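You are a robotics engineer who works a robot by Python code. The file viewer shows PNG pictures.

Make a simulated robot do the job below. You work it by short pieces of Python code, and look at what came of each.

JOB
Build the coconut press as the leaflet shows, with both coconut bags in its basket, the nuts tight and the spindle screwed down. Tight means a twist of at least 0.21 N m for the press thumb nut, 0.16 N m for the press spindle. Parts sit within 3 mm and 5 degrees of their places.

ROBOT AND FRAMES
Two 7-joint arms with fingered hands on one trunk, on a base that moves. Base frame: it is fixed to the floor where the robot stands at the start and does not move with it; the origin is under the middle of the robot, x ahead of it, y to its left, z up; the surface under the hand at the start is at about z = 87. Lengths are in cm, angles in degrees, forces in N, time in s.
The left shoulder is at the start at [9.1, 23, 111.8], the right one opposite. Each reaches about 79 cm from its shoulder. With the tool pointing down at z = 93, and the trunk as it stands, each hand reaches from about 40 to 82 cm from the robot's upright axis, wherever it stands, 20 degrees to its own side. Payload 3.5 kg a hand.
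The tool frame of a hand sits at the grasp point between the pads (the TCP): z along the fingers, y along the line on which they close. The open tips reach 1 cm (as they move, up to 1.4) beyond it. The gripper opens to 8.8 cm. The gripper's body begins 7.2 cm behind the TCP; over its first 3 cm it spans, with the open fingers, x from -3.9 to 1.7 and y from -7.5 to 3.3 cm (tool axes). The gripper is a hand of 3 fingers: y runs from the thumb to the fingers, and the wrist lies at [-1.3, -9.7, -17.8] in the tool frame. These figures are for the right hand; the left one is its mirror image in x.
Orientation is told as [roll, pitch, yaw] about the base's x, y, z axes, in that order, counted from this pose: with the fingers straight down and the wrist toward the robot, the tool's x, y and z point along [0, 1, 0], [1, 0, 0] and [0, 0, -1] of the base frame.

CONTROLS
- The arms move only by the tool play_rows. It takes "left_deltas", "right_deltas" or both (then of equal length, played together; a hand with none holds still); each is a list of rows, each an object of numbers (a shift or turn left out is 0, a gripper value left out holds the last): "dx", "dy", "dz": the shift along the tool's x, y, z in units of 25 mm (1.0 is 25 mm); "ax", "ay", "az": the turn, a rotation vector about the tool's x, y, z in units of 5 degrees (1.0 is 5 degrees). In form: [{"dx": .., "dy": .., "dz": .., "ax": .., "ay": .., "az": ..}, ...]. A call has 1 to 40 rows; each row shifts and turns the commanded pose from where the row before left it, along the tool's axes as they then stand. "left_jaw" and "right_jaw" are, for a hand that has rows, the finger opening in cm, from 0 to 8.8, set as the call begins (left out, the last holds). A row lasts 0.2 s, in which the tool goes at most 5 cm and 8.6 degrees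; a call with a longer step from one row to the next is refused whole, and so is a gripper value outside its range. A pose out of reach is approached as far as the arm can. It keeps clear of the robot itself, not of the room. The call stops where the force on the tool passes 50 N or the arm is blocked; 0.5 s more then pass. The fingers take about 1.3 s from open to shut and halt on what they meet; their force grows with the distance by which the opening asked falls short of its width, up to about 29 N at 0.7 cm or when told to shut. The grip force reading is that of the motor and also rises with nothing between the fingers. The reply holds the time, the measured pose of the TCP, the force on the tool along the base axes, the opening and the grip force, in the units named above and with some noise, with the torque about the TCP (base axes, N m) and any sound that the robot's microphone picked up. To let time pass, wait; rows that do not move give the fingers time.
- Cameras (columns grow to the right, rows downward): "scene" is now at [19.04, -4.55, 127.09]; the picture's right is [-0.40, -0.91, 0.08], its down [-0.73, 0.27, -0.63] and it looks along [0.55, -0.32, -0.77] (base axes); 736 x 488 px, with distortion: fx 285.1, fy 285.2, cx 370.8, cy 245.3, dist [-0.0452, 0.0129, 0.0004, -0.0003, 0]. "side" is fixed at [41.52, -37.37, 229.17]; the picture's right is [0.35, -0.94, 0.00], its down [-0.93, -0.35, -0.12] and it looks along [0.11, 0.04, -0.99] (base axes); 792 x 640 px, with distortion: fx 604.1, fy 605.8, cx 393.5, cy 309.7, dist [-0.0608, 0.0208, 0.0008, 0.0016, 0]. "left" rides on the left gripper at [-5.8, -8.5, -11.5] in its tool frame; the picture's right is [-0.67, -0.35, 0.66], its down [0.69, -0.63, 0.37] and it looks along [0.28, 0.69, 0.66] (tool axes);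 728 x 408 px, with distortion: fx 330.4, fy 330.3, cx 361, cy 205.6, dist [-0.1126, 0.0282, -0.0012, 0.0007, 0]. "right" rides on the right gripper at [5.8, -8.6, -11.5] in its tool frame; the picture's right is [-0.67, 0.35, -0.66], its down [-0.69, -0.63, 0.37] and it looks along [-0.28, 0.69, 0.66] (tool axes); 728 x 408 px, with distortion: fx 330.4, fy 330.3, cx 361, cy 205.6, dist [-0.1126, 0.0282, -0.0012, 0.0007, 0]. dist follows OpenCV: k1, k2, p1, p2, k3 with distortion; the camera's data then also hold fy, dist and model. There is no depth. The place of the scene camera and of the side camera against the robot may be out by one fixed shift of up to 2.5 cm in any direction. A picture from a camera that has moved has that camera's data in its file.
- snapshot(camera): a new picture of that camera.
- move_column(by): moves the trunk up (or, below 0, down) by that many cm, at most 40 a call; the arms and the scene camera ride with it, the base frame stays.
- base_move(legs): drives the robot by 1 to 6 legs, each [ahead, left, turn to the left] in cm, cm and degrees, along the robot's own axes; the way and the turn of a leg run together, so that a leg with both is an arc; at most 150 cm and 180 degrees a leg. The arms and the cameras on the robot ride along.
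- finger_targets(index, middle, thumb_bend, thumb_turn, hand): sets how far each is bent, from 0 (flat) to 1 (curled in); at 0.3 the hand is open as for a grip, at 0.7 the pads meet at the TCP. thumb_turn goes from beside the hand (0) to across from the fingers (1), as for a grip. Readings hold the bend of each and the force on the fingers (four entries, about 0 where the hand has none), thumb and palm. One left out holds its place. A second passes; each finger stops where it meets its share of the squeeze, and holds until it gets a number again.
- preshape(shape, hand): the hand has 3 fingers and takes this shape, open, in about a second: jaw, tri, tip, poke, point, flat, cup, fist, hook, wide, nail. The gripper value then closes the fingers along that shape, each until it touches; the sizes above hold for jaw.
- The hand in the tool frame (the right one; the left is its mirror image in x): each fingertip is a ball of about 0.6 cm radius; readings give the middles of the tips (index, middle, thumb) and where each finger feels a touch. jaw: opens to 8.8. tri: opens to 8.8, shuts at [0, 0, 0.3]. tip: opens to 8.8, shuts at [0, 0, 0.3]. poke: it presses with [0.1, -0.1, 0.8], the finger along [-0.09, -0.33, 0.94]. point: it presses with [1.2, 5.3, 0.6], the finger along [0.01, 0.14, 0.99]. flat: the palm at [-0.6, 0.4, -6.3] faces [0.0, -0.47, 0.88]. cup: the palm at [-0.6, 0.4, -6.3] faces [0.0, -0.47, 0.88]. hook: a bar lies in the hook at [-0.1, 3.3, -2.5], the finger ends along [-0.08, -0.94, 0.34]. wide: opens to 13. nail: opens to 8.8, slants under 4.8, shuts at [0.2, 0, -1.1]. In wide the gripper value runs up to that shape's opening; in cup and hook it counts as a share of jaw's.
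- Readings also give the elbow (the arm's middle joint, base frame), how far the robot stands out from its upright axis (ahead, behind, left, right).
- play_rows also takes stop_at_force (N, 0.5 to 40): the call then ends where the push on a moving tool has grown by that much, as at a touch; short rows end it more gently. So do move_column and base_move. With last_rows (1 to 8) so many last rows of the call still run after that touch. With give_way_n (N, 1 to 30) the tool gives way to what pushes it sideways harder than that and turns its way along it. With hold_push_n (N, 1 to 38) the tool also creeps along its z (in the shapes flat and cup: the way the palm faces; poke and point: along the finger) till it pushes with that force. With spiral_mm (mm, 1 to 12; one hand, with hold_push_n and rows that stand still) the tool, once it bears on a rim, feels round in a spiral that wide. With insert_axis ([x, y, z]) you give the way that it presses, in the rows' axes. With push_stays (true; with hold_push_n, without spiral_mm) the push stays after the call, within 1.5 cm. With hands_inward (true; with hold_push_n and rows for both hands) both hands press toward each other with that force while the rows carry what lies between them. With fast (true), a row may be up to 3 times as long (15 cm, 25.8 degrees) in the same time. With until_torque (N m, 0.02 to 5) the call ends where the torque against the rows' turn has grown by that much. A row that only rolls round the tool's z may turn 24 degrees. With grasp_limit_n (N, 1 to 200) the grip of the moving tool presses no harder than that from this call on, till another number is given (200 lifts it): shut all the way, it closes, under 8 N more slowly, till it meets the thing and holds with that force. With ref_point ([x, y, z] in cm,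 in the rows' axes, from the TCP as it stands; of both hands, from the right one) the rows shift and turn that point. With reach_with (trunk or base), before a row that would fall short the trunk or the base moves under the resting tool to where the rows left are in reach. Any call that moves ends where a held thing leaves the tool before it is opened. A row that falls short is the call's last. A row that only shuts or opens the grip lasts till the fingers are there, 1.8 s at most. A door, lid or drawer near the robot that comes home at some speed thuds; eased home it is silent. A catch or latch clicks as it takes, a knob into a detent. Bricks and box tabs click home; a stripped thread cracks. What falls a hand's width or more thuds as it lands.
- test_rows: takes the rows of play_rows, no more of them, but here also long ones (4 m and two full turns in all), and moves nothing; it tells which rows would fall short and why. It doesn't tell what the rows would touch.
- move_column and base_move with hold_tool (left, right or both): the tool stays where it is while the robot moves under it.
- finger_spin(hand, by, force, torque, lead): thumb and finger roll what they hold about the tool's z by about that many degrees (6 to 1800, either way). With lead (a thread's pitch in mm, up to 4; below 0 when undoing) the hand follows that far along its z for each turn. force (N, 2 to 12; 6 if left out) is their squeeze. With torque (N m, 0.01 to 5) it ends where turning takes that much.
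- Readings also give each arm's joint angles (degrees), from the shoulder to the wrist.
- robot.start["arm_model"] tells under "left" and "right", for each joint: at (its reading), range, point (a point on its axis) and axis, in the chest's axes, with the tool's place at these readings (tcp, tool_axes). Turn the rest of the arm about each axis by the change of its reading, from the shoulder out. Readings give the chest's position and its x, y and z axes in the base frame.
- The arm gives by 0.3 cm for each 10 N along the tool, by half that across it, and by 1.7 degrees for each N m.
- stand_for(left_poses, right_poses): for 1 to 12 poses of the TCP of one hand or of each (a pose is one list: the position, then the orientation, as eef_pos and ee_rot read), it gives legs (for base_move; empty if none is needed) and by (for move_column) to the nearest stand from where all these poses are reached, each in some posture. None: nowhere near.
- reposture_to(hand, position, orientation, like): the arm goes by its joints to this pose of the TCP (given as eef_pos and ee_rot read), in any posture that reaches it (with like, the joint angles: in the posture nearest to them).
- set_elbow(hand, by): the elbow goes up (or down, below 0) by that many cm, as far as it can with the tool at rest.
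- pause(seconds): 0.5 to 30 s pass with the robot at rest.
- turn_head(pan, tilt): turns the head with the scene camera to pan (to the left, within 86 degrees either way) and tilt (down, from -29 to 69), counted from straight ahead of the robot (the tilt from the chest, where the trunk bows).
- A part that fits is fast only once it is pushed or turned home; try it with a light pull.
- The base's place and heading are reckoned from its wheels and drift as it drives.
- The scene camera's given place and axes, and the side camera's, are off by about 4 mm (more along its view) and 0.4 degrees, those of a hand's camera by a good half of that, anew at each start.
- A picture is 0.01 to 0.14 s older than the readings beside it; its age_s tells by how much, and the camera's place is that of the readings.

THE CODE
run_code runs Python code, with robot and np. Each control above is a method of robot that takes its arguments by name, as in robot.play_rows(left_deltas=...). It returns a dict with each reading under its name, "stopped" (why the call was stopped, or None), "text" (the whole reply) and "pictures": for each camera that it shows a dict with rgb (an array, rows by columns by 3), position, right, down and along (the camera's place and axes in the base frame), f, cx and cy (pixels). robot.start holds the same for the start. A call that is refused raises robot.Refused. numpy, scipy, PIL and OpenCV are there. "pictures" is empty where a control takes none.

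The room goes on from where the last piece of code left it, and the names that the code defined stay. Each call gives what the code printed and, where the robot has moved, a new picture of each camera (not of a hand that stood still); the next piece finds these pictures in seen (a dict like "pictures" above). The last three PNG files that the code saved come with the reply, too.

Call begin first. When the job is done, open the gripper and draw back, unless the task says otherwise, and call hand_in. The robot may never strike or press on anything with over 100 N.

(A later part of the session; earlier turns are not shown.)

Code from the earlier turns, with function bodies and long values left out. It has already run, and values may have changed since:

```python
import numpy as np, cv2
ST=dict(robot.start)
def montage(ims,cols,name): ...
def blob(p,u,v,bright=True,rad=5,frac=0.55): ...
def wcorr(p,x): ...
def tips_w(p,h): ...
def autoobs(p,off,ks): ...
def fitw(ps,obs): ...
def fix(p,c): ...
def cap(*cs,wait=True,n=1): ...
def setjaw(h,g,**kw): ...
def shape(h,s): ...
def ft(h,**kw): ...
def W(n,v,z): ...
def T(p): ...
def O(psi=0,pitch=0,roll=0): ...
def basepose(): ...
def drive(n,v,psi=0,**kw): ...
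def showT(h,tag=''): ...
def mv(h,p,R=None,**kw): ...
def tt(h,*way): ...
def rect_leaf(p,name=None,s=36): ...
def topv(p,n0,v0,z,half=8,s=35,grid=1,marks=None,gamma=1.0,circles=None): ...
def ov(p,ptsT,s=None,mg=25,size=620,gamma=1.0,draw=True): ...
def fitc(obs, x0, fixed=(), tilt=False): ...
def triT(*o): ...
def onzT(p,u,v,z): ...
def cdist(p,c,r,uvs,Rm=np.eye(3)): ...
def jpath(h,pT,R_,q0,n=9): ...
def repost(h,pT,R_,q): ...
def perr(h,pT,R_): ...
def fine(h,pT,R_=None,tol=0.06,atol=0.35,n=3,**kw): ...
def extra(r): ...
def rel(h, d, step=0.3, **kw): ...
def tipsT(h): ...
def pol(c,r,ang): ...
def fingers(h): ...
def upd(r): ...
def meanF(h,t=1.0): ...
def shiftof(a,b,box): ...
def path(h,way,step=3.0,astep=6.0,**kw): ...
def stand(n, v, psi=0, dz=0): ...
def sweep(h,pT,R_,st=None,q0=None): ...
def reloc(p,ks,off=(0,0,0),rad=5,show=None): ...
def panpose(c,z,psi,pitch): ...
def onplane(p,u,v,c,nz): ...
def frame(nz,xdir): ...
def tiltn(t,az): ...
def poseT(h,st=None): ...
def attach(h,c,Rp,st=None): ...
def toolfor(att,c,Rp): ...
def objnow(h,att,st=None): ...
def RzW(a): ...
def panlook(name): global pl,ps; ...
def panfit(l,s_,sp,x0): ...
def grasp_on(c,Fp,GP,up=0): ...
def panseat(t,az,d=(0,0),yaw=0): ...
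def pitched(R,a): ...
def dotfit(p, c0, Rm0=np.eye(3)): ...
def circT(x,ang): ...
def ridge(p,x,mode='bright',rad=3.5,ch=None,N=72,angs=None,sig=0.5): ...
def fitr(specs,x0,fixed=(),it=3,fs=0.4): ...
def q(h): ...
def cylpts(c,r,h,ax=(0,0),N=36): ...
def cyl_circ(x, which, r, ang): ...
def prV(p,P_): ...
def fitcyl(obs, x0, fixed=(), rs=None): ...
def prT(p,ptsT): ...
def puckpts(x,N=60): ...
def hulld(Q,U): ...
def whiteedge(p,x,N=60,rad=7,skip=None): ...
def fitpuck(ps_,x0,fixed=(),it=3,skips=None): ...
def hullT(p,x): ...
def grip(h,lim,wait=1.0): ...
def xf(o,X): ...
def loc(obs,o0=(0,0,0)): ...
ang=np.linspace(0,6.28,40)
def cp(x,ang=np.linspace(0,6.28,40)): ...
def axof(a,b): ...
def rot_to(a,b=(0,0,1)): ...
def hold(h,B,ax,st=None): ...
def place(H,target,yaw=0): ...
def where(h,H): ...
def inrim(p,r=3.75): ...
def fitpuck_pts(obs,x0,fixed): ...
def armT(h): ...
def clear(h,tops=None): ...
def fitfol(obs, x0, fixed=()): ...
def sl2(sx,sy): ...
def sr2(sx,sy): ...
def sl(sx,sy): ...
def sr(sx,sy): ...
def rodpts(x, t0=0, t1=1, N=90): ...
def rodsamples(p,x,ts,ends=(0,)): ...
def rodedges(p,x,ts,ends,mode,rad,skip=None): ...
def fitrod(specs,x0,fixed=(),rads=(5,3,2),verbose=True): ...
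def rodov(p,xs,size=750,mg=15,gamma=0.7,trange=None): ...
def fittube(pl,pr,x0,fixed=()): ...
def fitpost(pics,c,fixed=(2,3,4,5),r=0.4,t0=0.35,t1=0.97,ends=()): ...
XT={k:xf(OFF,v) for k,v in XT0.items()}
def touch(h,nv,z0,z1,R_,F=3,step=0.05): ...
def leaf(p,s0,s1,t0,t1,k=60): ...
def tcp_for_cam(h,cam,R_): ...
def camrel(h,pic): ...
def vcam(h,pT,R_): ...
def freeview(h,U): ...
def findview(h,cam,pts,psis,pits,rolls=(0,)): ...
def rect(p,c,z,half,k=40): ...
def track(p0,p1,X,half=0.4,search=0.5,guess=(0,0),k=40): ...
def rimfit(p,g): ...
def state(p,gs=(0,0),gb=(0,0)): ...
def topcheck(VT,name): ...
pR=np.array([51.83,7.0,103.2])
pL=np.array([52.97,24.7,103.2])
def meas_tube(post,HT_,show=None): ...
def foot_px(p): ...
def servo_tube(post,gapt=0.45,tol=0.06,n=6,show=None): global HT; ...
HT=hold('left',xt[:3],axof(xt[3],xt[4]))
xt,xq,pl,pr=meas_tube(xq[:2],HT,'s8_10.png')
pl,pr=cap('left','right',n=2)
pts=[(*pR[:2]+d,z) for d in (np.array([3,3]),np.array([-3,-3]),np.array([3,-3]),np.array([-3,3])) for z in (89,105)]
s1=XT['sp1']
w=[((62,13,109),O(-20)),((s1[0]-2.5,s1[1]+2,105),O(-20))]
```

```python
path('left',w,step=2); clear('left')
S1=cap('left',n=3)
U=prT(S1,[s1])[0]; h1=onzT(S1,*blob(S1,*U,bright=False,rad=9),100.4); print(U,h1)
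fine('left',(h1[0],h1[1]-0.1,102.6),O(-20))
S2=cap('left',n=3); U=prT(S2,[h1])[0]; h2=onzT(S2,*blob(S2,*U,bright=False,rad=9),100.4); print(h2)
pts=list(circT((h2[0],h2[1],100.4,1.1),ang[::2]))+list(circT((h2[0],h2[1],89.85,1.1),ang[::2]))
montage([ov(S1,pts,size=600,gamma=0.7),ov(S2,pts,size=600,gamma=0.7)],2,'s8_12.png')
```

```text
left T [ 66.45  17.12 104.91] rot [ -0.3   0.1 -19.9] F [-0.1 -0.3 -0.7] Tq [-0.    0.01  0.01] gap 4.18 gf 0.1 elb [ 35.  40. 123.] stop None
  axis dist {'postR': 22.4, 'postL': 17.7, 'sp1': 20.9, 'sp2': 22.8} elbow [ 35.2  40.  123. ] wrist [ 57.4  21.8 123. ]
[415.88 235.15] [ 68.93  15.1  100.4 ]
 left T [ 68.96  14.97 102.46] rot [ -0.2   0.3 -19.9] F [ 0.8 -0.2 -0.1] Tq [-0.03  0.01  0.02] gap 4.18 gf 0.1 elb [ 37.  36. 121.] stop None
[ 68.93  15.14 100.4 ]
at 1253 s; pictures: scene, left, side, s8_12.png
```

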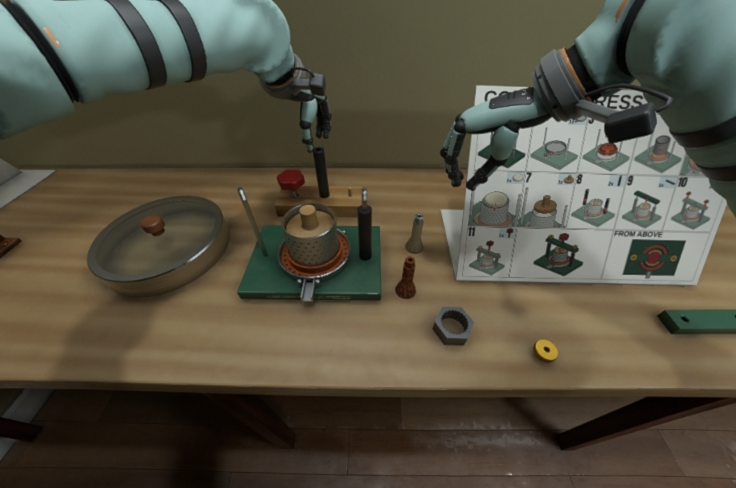

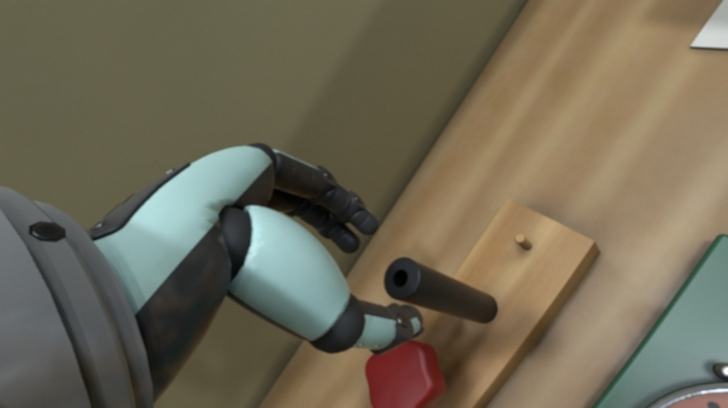

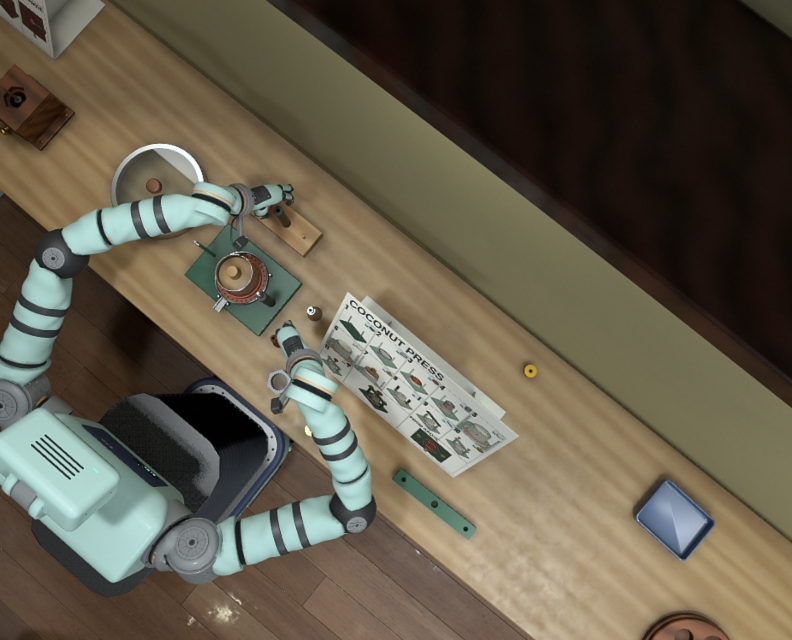

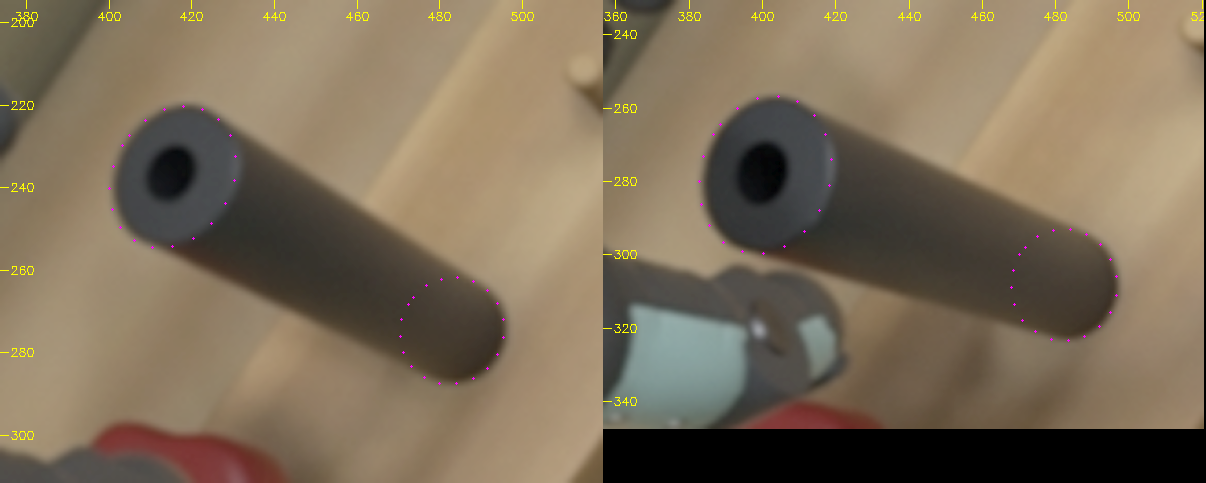

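```python
g=np.array([68.9+0.13,15.12-0.15])
path('left',[((*g,98.9),O(-20))],step=0.3,stop_at_force=5)
fine('left',(*g,98.75),O(-20))
grip('left',14); G0=poseT('left')[0].copy()
rel('left',(0,0,3.6),step=0.12,stop_at_force=6); fingers('left')
assert ST['stopped'] is None
HT=hold('left',np.array([68.9,15.12,89.85])+poseT('left')[0]-G0,(0,0,1))
w=[((68.5,15.1,115),O(-20)),((pL[0],pL[1],115),O(-20))]
path('left',w,step=1.5); fingers('left')
wr=[((48,0,108.5),O(62,-5)),((49,12,107.5),O(62,-5))]; print(tt('right',*wr))
path('right',wr,step=1.5); print(q('right')); clear('right',['postR','postL'])
fine('left',*place(HT,(pL[0],pL[1],104.9))); print(where('left',HT))
xt,xq,pl,pr=meas_tube(pL,HT,'s8_13.png')
```

```text
left T [69.02 15.01 98.8 ] rot [  0.1   0.2 -19.9] F [ 0.  -0.1 -0.5] Tq [-0.05 -0.01  0.01] gap 4.18 gf 0.0 elb [ 37.  37. 119.] stop None
 left T [69.04 15.02 98.94] rot [  0.    0.2 -19.8] F [-0.6  0.8  0. ] Tq [-0.02 -0.01 -0.01] gap 4.18 gf 0.1 elb [ 37.  37. 120.] stop None
 left T [69.06 15.04 98.91] rot [  0.    0.2 -19.8] F [-0.6  0.8  0.7] Tq [-0.    0.01  0.01] gap 1.34 gf 14.9 elb [ 37.  37. 119.] stop None
   gap 1.34 gf 14.9 ff [9.1, 4.0, 0.0, 0.0, 13.0, 0.0] tips [[-0.56, 1.22, 0.3], [0.98, 1.07, 0.32], [-0.04, -1.52, 0.27]] touch [[-0.48, 0.86, 0.3], [0.71, 0.81, 0.29], [-0.04, -1.21, 0.25]]
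 left T [ 69.04  14.88 102.38] rot [  0.    0.2 -19.8] F [ 0.9 -0.  -0.2] Tq [-0.03 -0.01  0.01] gap 1.34 gf 14.2 elb [ 37.  36. 121.] stop None
   gap 1.34 gf 14.2 ff [9.1, 4.1, 0.0, 0.0, 12.9, 0.1] tips [[-0.56, 1.22, 0.3], [0.98, 1.07, 0.32], [-0.04, -1.52, 0.27]] touch [[-0.4, 0.9, 0.33], [0.76, 0.93, 0.3], [0.05, -1.2, 0.32]]
 left T [ 52.81  24.7  114.82] rot [  0.2  -0.2 -19.8] F [-0.   0.7 -0.1] Tq [0.01 0.01 0.  ] gap 1.34 gf 14.7 elb [ 25.  51. 128.] stop None
   gap 1.34 gf 14.7 ff [9.9, 5.1, 0.0, 0.0, 13.8, 0.1] tips [[-0.56, 1.22, 0.3], [0.98, 1.07, 0.32], [0.08, -1.49, 0.15]] touch [[-0.49, 0.9, 0.31], [0.8, 0.81, 0.28], [-0.02, -1.08, 0.18]]
every row is in reach
 right T [ 49.09  12.07 107.68] rot [ 0.  -4.8 61.9] F [-0.8  0.7  0.5] Tq [0.03 0.01 0.02] gap 0.55 gf 0.0 elb [ 35. -21. 110.] stop None
[ 93.  34. -41.  94. 108. -95.  40.]
  axis dist {'postR': 18.3, 'postL': 27.0} elbow [ 35.5 -21.3 110.3] wrist [ 44.7   1.8 124.8]
 left T [ 53.28  24.47 114.06] rot [  0.3   0.4 -20.2] F [ 0.5 -0.2 -0.1] Tq [0.02 0.01 0.02] gap 1.34 gf 14.0 elb [ 25.  50. 128.] stop None
(array([ 53.11,  24.6 , 105.  ]), array([ 0.1, -0.4]))
rod [ 53.33  25.26 105.03   0.75  -1.12  10.57   1.1 ] [25, 40] med 0.15
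rod [53.37 24.92 88.85  0.    0.   14.35  0.39] [28, 22] med 0.21
offset foot-post [-0.04  0.33] gap 1.83
at 1278 s; pictures: scene, right, left, side, s8_13.png
```

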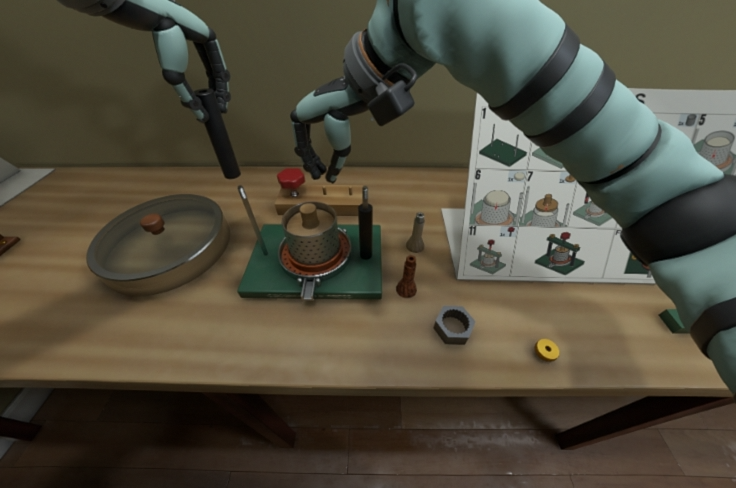

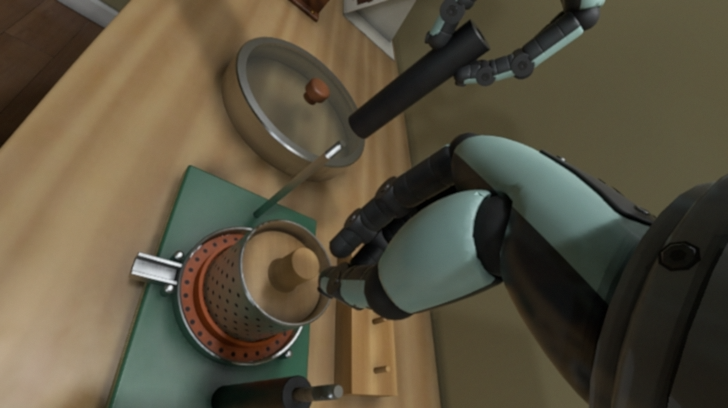

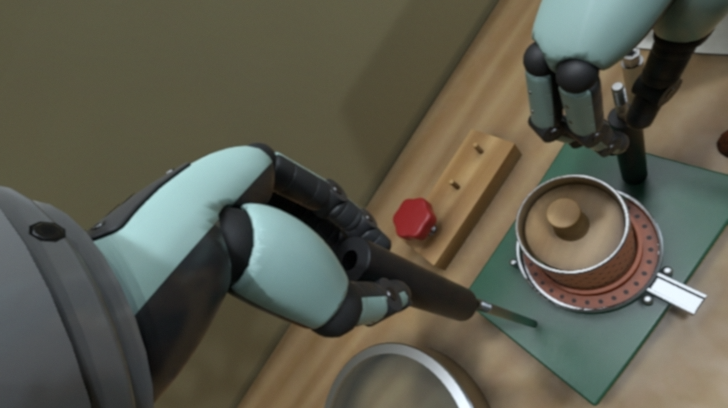

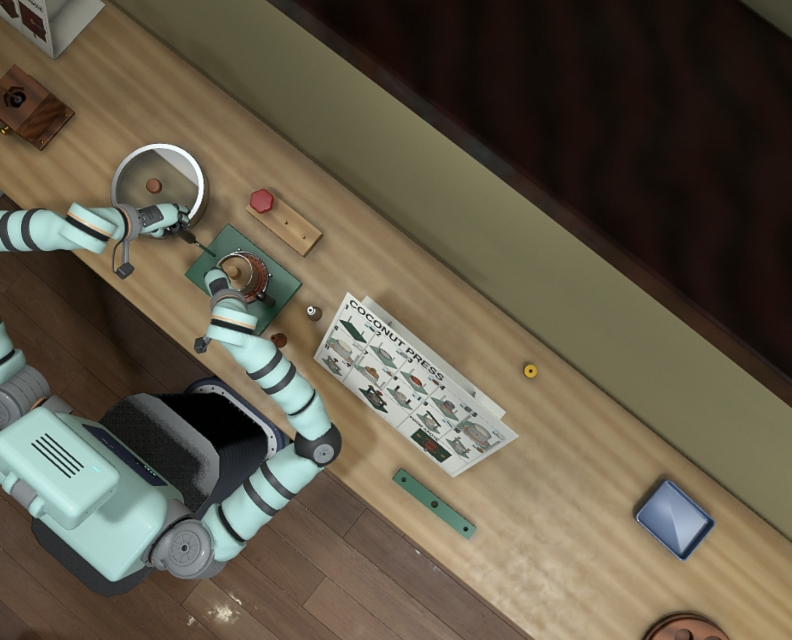

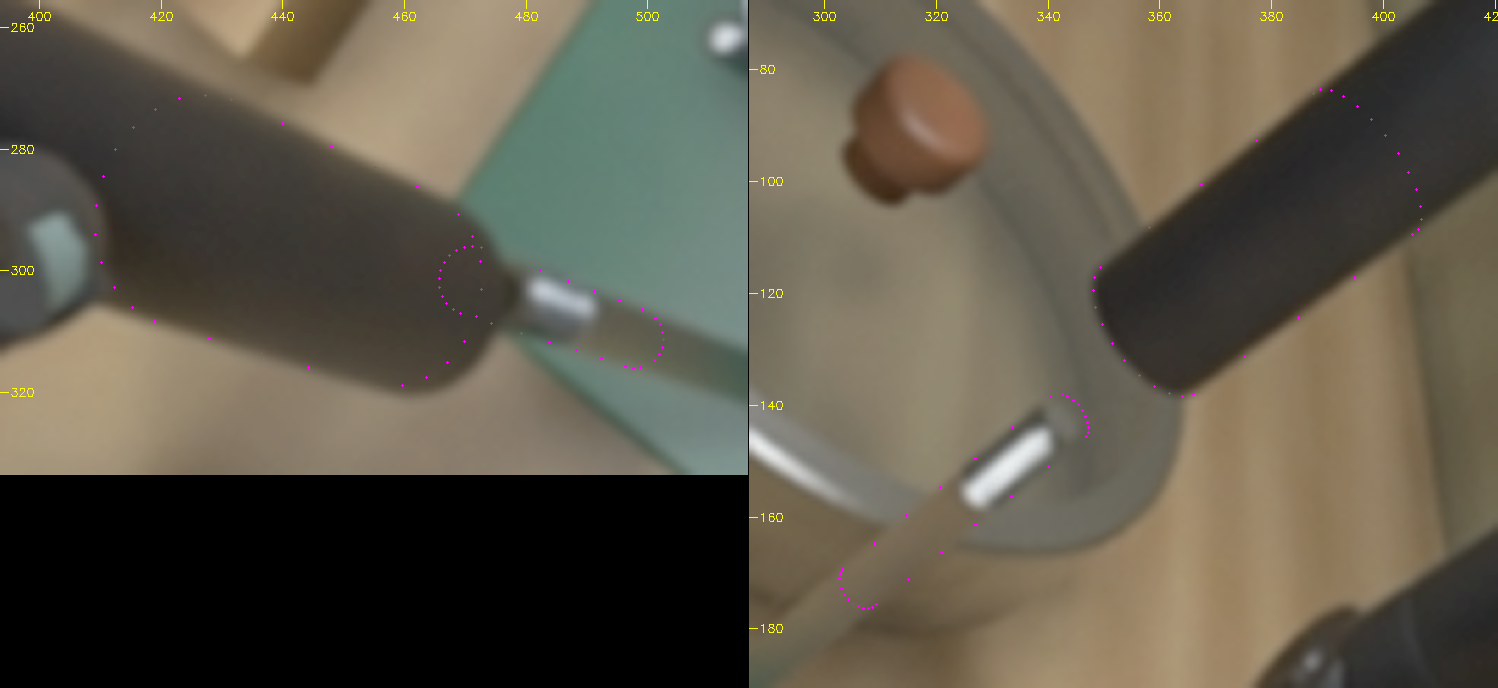

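```python
def meas_tube(post,HT_,show=None):
    pl,pr=cap('left','right',n=3); B,tl=where('left',HT_)
    xt=fitrod([dict(p=pl,ts=np.linspace(0.0,0.45,14),ends=()),dict(p=pr,ts=np.linspace(0.02,0.6,14),ends=(0,))],[*B,*tl,10.57,1.07],fixed=(5,),rads=(7,4,3,2))
    xq=fitrod([dict(p=pl,ts=np.linspace(0.35,0.85,20),mode='any',k=0.6),dict(p=pr,ts=np.linspace(0.5,0.97,24),mode='any',k=0.8)],[post[0],post[1],88.85,0,0,14.35,0.39],fixed=(2,3,4,5,6))
    print('offset foot-post',np.round(xt[:2]-xq[:2],3),'gap',round(xt[2]-103.2,2))
    if show:
        a=xq.copy(); a[2]=98; a[5]=5.2; b=xt.copy(); b[5]=4
        montage([rodov(pl,[b,a]),rodov(pr,[b,a])],2,show)
    return xt,xq,pl,pr
HT=hold('left',xt[:3],axof(xt[3],xt[4]))
xt,xq,pl,pr=meas_tube(xq[:2],HT); HT=hold('left',xt[:3],axof(xt[3],xt[4]))
e=xq[:2]-xt[:2]; rel('left',(e[0],e[1],-1.0),step=0.1)
xt,xq=servo_tube(xq[:2],gapt=0.4,tol=0.045)
xt,xq,pl,pr=meas_tube(xq[:2],HT,'s8_14.png')
```

```text
rod [ 53.31  25.25 105.04   0.9   -1.05  10.57   1.1 ] [28, 40] med 0.18
rod [53.35 24.92 88.85  0.    0.   14.35  0.39] [36, 31] med 0.19
offset foot-post [-0.04  0.33] gap 1.84
 left T [ 53.14  24.41 113.04] rot [  0.3   0.4 -20.2] F [ 0.7 -0.8 -0.2] Tq [-0.01  0.01  0.01] gap 1.32 gf 13.9 elb [ 26.  50. 127.] stop None
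rod [ 53.09  24.74 104.18   1.2   -0.4   10.57   1.08] [28, 40] med 0.1
rod [53.19 24.69 88.85  0.    0.   14.35  0.39] [34, 36] med 0.18
offset foot-post [-0.1   0.05] gap 0.98
 left T [ 53.29  24.35 112.63] rot [  0.3   0.4 -20.2] F [ 0.1  0.  -0.4] Tq [ 0.01  0.   -0.01] gap 1.32 gf 14.4 elb [ 26.  51. 127.] stop None
rod [ 53.18  24.68 103.57   1.19  -0.35  10.57   1.08] [28, 38] med 0.11
rod [53.23 24.73 88.85  0.    0.   14.35  0.39] [31, 40] med 0.22
offset foot-post [-0.05 -0.06] gap 0.37
 left T [ 53.22  24.44 112.54] rot [  0.2   0.3 -20.2] F [-0.3  0.2 -0.8] Tq [ 0.01 -0.02 -0.02] gap 1.36 gf 14.2 elb [ 26.  51. 127.] stop None
rod [ 53.21  24.76 103.52   1.63  -0.08  10.57   1.09] [28, 38] med 0.2
rod [53.29 24.82 88.85  0.    0.   14.35  0.39] [33, 37] med 0.19
offset foot-post [-0.08 -0.06] gap 0.32
 left T [ 53.39  24.45 112.5 ] rot [  0.3   0.4 -20.1] F [ 0.5 -0.  -0.2] Tq [-0.02 -0.03 -0.03] gap 1.25 gf 13.6 elb [ 26.  51. 127.] stop None
rod [ 53.36  24.88 103.45   1.89   0.09  10.57   1.09] [28, 39] med 0.2
rod [53.33 24.87 88.85  0.    0.   14.35  0.39] [32, 39] med 0.17
offset foot-post [0.03 0.01] gap 0.25
rod [ 53.3   24.89 103.49   2.5    0.13  10.57   1.09] [28, 38] med 0.2
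rod [53.33 24.87 88.85  0.    0.   14.35  0.39] [31, 39] med 0.2
offset foot-post [-0.03  0.01] gap 0.29
at 1287 s; pictures: scene, left, side, s8_14.png
```

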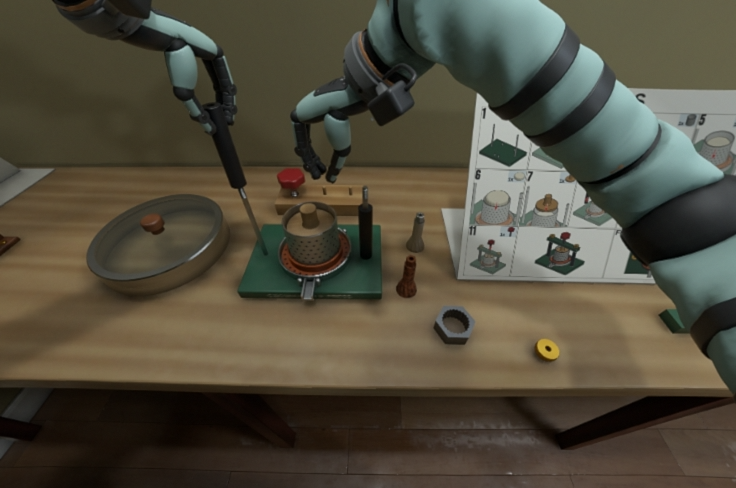

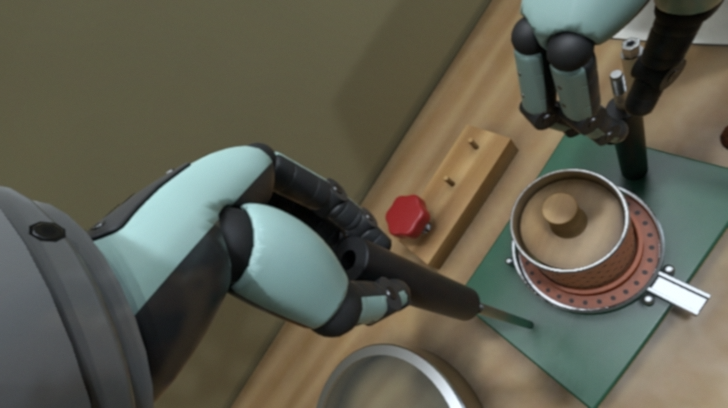

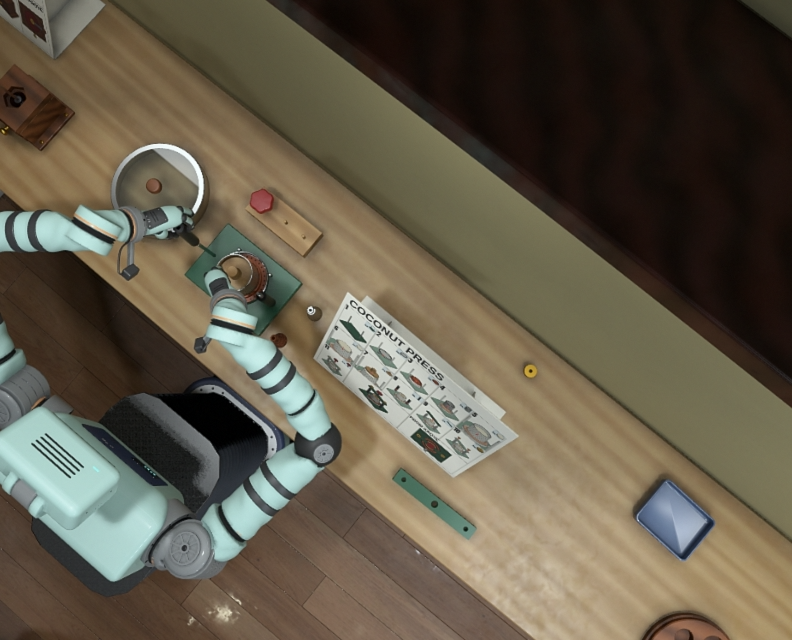

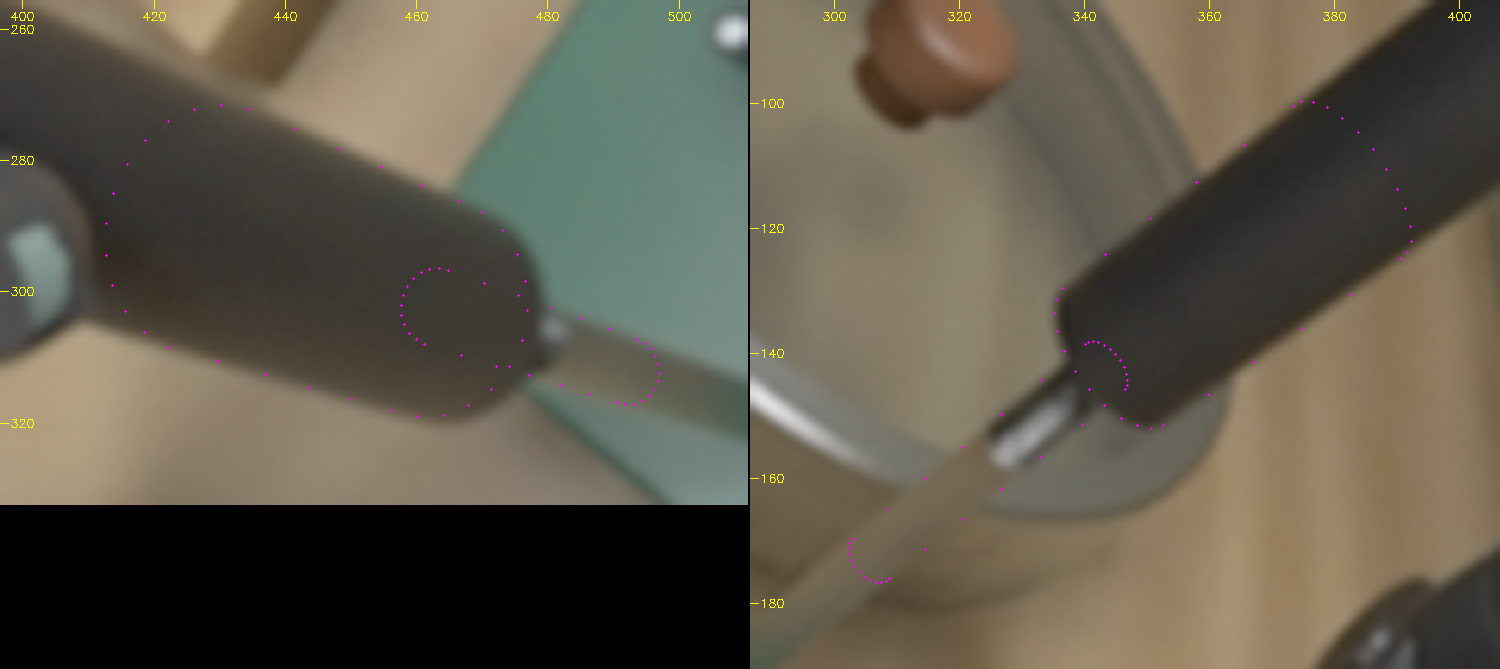

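```python
import inspect
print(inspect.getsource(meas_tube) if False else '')
r=rel('left',(0,0,-1.0),step=0.04,stop_at_force=3)
print(r['stopped']); showT('left')
print(meas_tube(xq[:2],HT,'c2_mt1.png'))
```

```text
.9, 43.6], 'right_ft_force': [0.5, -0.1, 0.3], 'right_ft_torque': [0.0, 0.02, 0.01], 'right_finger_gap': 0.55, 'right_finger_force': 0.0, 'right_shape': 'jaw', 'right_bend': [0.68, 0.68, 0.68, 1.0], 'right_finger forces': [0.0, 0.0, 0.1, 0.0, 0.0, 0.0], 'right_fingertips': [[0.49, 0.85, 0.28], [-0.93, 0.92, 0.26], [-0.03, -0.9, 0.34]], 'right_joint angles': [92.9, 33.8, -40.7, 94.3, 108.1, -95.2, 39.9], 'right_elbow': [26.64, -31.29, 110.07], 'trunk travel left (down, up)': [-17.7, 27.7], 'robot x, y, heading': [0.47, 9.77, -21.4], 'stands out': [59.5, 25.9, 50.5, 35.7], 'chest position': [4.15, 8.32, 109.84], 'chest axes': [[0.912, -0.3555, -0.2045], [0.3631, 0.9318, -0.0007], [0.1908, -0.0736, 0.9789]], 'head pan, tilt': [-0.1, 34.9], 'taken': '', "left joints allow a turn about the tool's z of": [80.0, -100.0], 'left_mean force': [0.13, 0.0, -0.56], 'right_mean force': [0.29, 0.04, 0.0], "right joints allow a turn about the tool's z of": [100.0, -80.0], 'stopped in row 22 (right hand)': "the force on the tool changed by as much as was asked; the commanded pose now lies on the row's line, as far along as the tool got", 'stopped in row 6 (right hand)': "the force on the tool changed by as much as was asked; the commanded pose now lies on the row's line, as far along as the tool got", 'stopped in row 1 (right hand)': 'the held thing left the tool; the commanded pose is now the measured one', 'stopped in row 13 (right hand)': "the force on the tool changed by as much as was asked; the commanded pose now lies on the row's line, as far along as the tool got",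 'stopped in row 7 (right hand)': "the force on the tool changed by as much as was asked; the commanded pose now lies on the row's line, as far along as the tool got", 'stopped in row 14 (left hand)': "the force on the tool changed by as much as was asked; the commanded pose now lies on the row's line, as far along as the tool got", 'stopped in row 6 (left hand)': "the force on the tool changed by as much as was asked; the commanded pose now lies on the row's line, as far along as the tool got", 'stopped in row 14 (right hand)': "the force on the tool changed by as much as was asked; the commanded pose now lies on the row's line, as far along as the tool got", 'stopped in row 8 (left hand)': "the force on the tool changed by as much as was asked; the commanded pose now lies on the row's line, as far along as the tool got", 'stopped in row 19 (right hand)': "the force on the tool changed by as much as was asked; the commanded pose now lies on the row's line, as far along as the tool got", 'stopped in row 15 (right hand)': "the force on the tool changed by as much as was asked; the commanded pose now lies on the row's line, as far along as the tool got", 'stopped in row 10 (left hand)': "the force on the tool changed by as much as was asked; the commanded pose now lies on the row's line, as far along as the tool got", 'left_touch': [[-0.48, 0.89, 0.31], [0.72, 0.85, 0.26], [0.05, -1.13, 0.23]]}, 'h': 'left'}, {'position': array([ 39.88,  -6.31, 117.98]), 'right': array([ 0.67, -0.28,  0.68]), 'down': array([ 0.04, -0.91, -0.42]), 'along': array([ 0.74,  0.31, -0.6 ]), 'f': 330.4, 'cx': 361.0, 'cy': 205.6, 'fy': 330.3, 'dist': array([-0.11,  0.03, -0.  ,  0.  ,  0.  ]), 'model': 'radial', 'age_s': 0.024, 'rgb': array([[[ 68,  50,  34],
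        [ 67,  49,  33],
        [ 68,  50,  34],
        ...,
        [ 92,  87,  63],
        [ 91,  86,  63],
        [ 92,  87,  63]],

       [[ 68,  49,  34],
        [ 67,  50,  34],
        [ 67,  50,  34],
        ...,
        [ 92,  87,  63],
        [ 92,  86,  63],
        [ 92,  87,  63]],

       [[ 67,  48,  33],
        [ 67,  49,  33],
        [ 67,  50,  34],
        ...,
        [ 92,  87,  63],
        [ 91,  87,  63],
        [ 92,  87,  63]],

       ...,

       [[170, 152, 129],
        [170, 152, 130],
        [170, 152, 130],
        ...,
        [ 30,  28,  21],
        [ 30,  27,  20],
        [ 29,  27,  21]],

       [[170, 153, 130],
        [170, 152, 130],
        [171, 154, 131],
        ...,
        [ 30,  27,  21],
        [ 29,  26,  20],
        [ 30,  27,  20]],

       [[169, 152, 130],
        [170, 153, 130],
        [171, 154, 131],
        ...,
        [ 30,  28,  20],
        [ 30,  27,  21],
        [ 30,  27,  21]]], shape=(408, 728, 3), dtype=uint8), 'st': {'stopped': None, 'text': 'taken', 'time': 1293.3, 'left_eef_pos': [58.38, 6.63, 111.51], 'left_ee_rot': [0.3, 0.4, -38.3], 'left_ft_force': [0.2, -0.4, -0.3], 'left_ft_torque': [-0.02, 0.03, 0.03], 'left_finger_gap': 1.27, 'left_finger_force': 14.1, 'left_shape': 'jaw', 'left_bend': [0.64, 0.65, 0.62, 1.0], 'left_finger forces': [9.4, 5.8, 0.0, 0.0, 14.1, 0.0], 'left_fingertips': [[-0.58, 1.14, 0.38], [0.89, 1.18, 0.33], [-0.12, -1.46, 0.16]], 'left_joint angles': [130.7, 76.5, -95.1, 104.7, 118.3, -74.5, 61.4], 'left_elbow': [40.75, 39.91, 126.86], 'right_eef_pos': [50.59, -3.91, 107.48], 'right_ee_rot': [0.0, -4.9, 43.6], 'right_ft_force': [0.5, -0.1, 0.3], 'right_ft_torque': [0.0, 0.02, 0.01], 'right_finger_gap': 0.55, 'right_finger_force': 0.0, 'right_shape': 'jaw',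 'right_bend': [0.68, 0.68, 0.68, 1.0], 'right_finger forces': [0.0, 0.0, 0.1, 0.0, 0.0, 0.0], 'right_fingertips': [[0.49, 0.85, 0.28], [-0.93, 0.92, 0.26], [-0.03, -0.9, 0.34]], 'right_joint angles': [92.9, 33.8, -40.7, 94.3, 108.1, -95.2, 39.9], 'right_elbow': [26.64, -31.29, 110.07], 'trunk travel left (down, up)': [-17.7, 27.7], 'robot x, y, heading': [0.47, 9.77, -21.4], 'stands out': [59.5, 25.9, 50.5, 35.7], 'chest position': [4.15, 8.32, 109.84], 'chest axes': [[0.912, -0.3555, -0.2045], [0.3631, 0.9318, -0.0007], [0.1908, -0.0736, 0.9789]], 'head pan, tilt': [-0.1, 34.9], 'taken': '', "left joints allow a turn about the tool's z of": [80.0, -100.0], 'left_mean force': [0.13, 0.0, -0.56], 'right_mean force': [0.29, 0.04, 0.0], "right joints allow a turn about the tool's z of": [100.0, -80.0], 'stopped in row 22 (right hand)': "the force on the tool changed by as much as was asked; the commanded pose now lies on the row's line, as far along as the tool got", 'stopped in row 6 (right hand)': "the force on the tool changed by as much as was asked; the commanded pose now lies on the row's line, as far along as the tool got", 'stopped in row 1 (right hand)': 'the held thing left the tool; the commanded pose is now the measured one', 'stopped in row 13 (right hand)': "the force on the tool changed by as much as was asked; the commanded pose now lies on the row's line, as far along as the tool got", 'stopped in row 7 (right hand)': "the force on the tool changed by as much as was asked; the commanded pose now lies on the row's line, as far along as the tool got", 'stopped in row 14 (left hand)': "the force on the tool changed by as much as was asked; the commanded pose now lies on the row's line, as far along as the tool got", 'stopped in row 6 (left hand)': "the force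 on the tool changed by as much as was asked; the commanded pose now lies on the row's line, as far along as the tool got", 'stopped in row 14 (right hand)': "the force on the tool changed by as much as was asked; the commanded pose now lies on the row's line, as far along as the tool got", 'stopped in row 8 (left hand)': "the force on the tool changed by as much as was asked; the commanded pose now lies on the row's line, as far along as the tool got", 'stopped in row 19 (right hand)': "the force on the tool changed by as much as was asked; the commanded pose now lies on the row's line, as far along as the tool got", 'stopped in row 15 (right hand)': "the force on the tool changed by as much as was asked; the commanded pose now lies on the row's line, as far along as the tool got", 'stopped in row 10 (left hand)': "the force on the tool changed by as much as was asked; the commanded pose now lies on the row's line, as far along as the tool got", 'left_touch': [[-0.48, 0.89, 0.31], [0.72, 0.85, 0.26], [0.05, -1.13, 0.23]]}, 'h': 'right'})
at 1293 s; pictures: scene, left, side, c2_mt1.png
```

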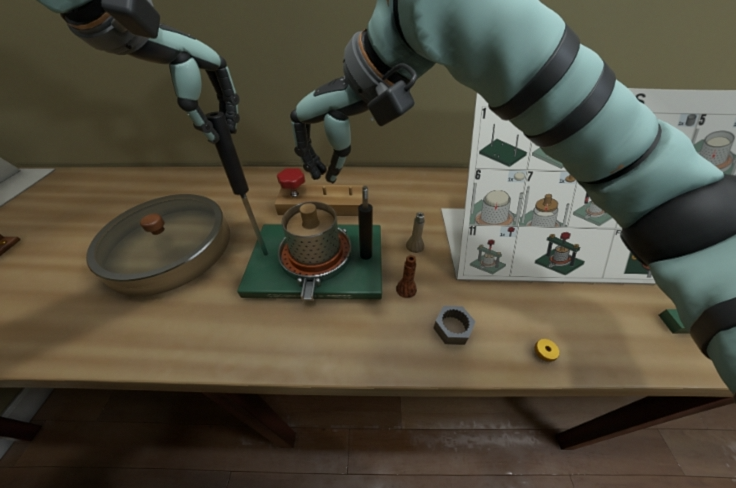

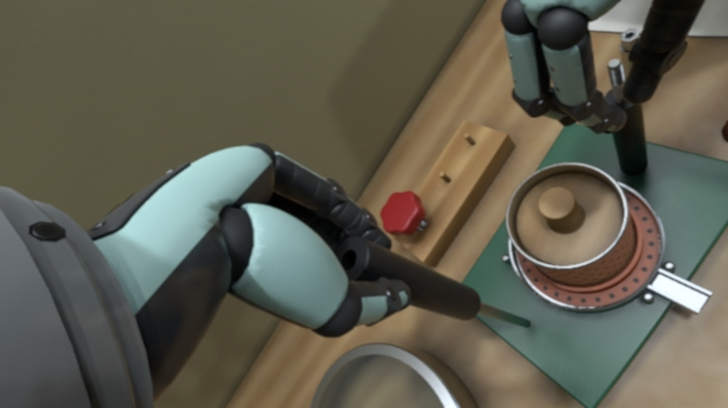

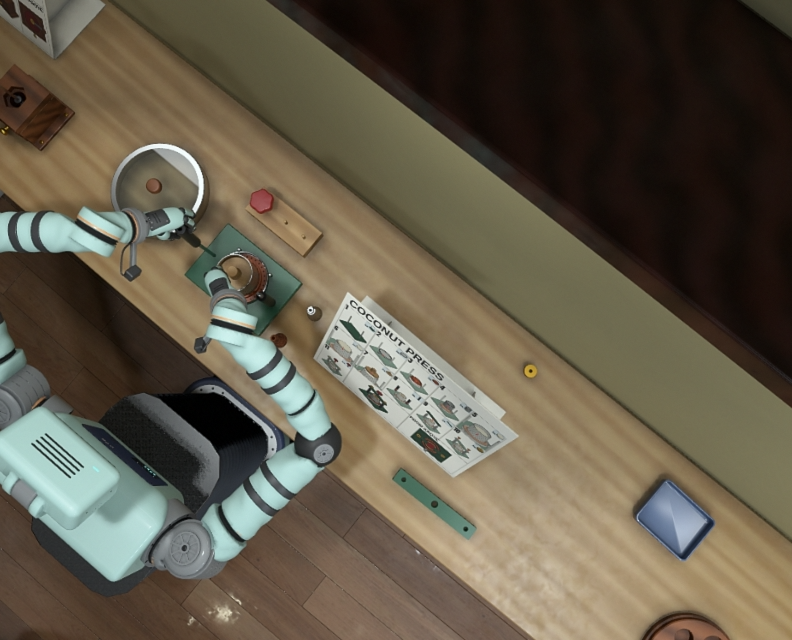

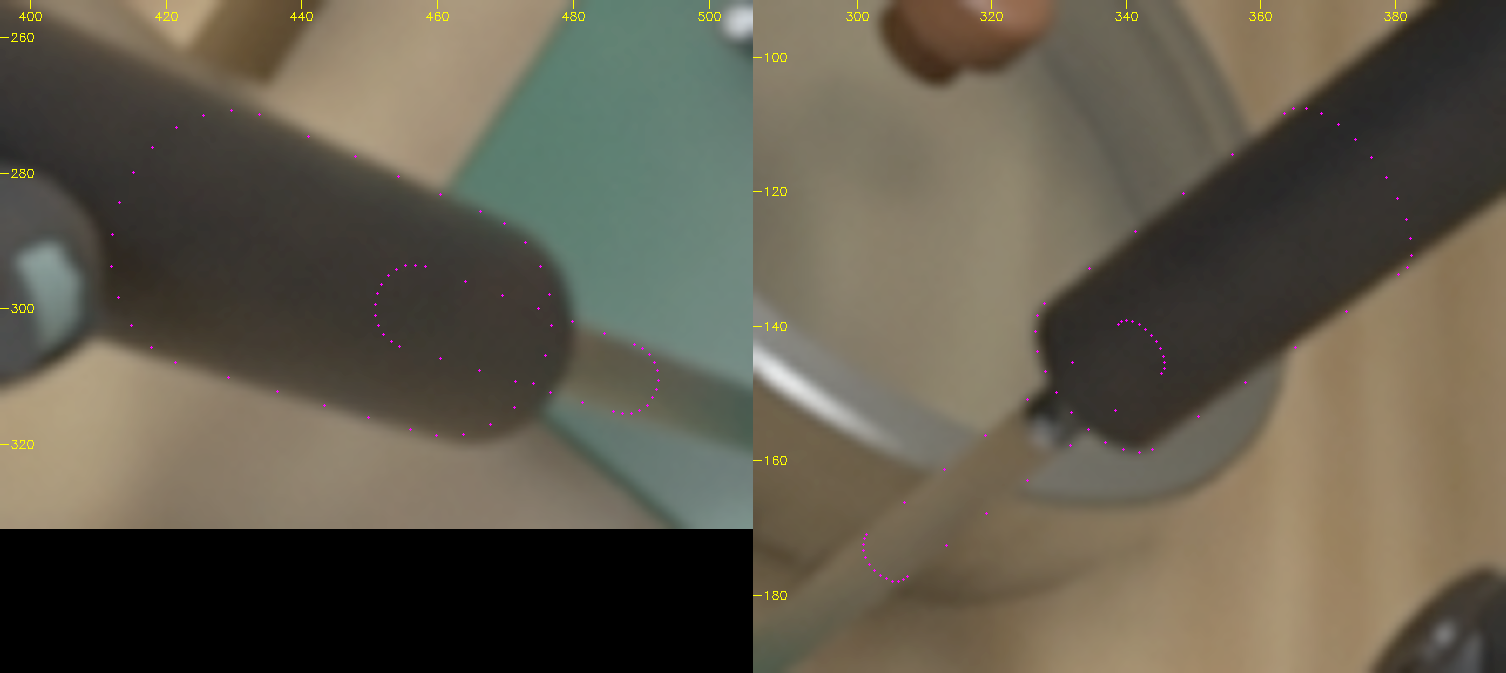

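```python
print(r['stopped']); showT('left')
res=meas_tube(xq[:2],HT,'c2_mt2.png')
print([type(a) for a in res])
for a in res:
    if not isinstance(a,dict): print(np.round(a,2))
print(meanF('left'))
```

```text
None
 left T [ 53.39  24.53 111.51] rot [  0.3   0.4 -20.1] F [ 0.3 -0.3 -0.3] Tq [-0.03  0.02  0.03] gap 1.27 gf 14.1 elb [ 26.  51. 127.] stop None
rod [ 53.12  24.67 102.6    2.3   -0.03  10.57   1.09] [28, 38] med 0.22
rod [53.17 24.66 88.85  0.    0.   14.35  0.39] [28, 35] med 0.13
offset foot-post [-0.06  0.01] gap -0.6
[<class 'numpy.ndarray'>, <class 'numpy.ndarray'>, <class 'dict'>, <class 'dict'>]
[ 53.12  24.67 102.6    2.3   -0.03  10.57   1.09]
[53.17 24.66 88.85  0.    0.   14.35  0.39]
(array([-0.28, -0.09, -0.1 ]), array([-0.03,  0.01, -0.03]))
at 1295 s; pictures: scene, side, c2_mt2.png
```

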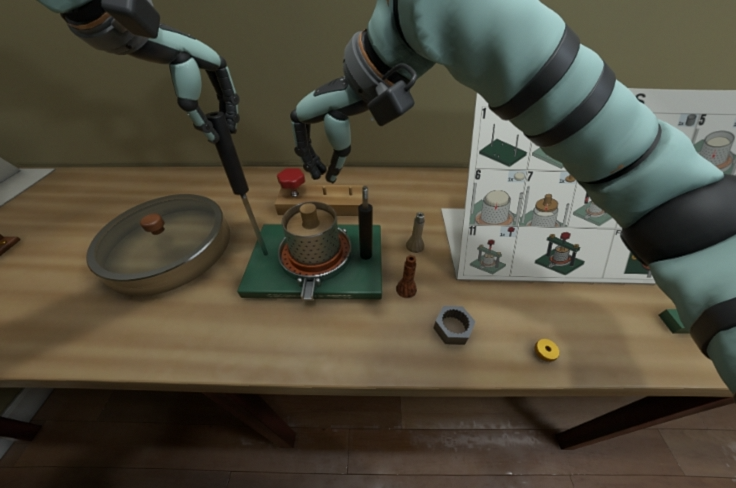

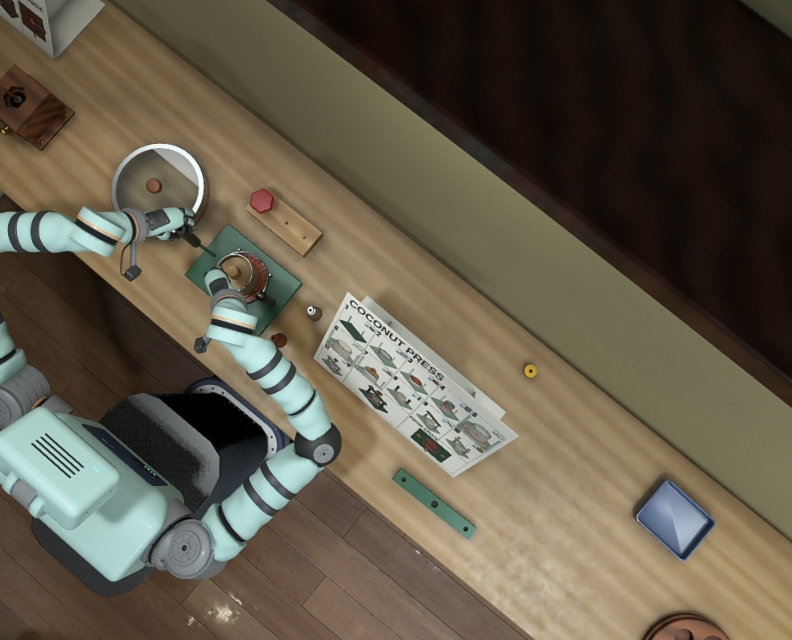

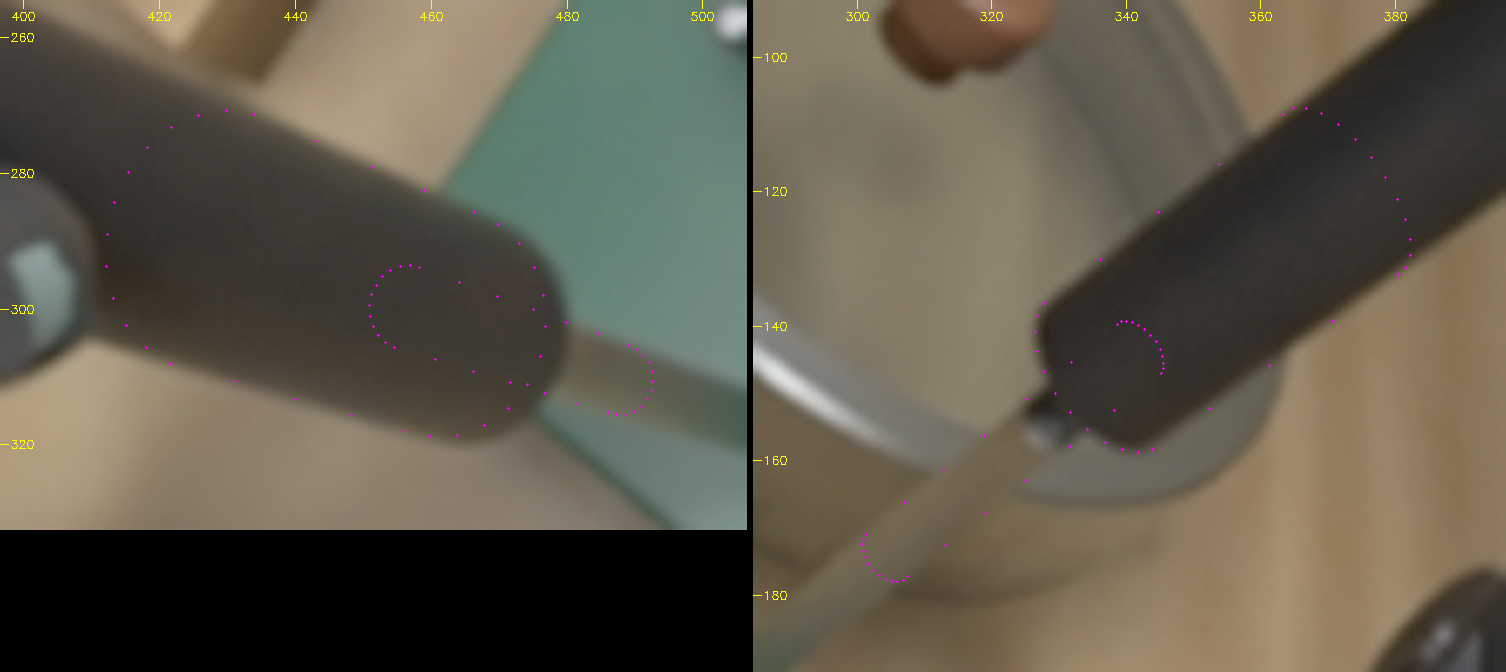

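```python
r=rel('left',(-0.2,0,-1.5),step=0.1,stop_at_force=5); print(r['stopped']); showT('left'); print(meanF('left'))
if not r['stopped']:
    r=rel('left',(0,0,-3.5),step=0.2,stop_at_force=5); print(r['stopped']); showT('left'); print(meanF('left'))
if not r['stopped']:
    r=rel('left',(0,0,-3.5),step=0.2,stop_at_force=5); print(r['stopped']); showT('left'); print(meanF('left'))
```

```text
left T [ 53.23  24.47 110.01] rot [  0.2   0.4 -20.1] F [-0.4 -0.   0. ] Tq [-0.01 -0.01  0.01] gap 1.34 gf 14.6 elb [ 26.  51. 127.] stop None
None
 left T [ 53.23  24.47 110.01] rot [  0.2   0.4 -20.1] F [-0.4 -0.   0. ] Tq [-0.01 -0.01  0.01] gap 1.34 gf 14.6 elb [ 26.  51. 127.] stop None
(array([ 0.22, -0.98, -0.7 ]), array([ 0.01, -0.02,  0.01]))
 left T [ 53.09  24.57 106.76] rot [  0.3   0.4 -20.1] F [-1.3 -0.5  0.8] Tq [-0.04  0.02  0.01] gap 1.35 gf 13.9 elb [ 27.  52. 125.] stop None
None
 left T [ 53.09  24.57 106.76] rot [  0.3   0.4 -20.1] F [-1.3 -0.5  0.8] Tq [-0.04  0.02  0.01] gap 1.35 gf 13.9 elb [ 27.  52. 125.] stop None
(array([-0.73, -0.03,  0.3 ]), array([-0.01, -0.  ,  0.01]))
 left T [ 53.2   24.49 103.16] rot [  0.2   0.4 -20.1] F [-1.3 -1.6  0.8] Tq [-0.03  0.01  0.01] gap 1.3 gf 14.0 elb [ 27.  52. 124.] stop None
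None
 left T [ 53.2   24.49 103.16] rot [  0.2   0.4 -20.1] F [-1.3 -1.6  0.8] Tq [-0.03  0.01  0.01] gap 1.3 gf 14.0 elb [ 27.  52. 124.] stop None
(array([-1.62, -1.16,  0.5 ]), array([ 0.02, -0.06,  0.  ]))
at 1309 s; pictures: scene, left, side
```

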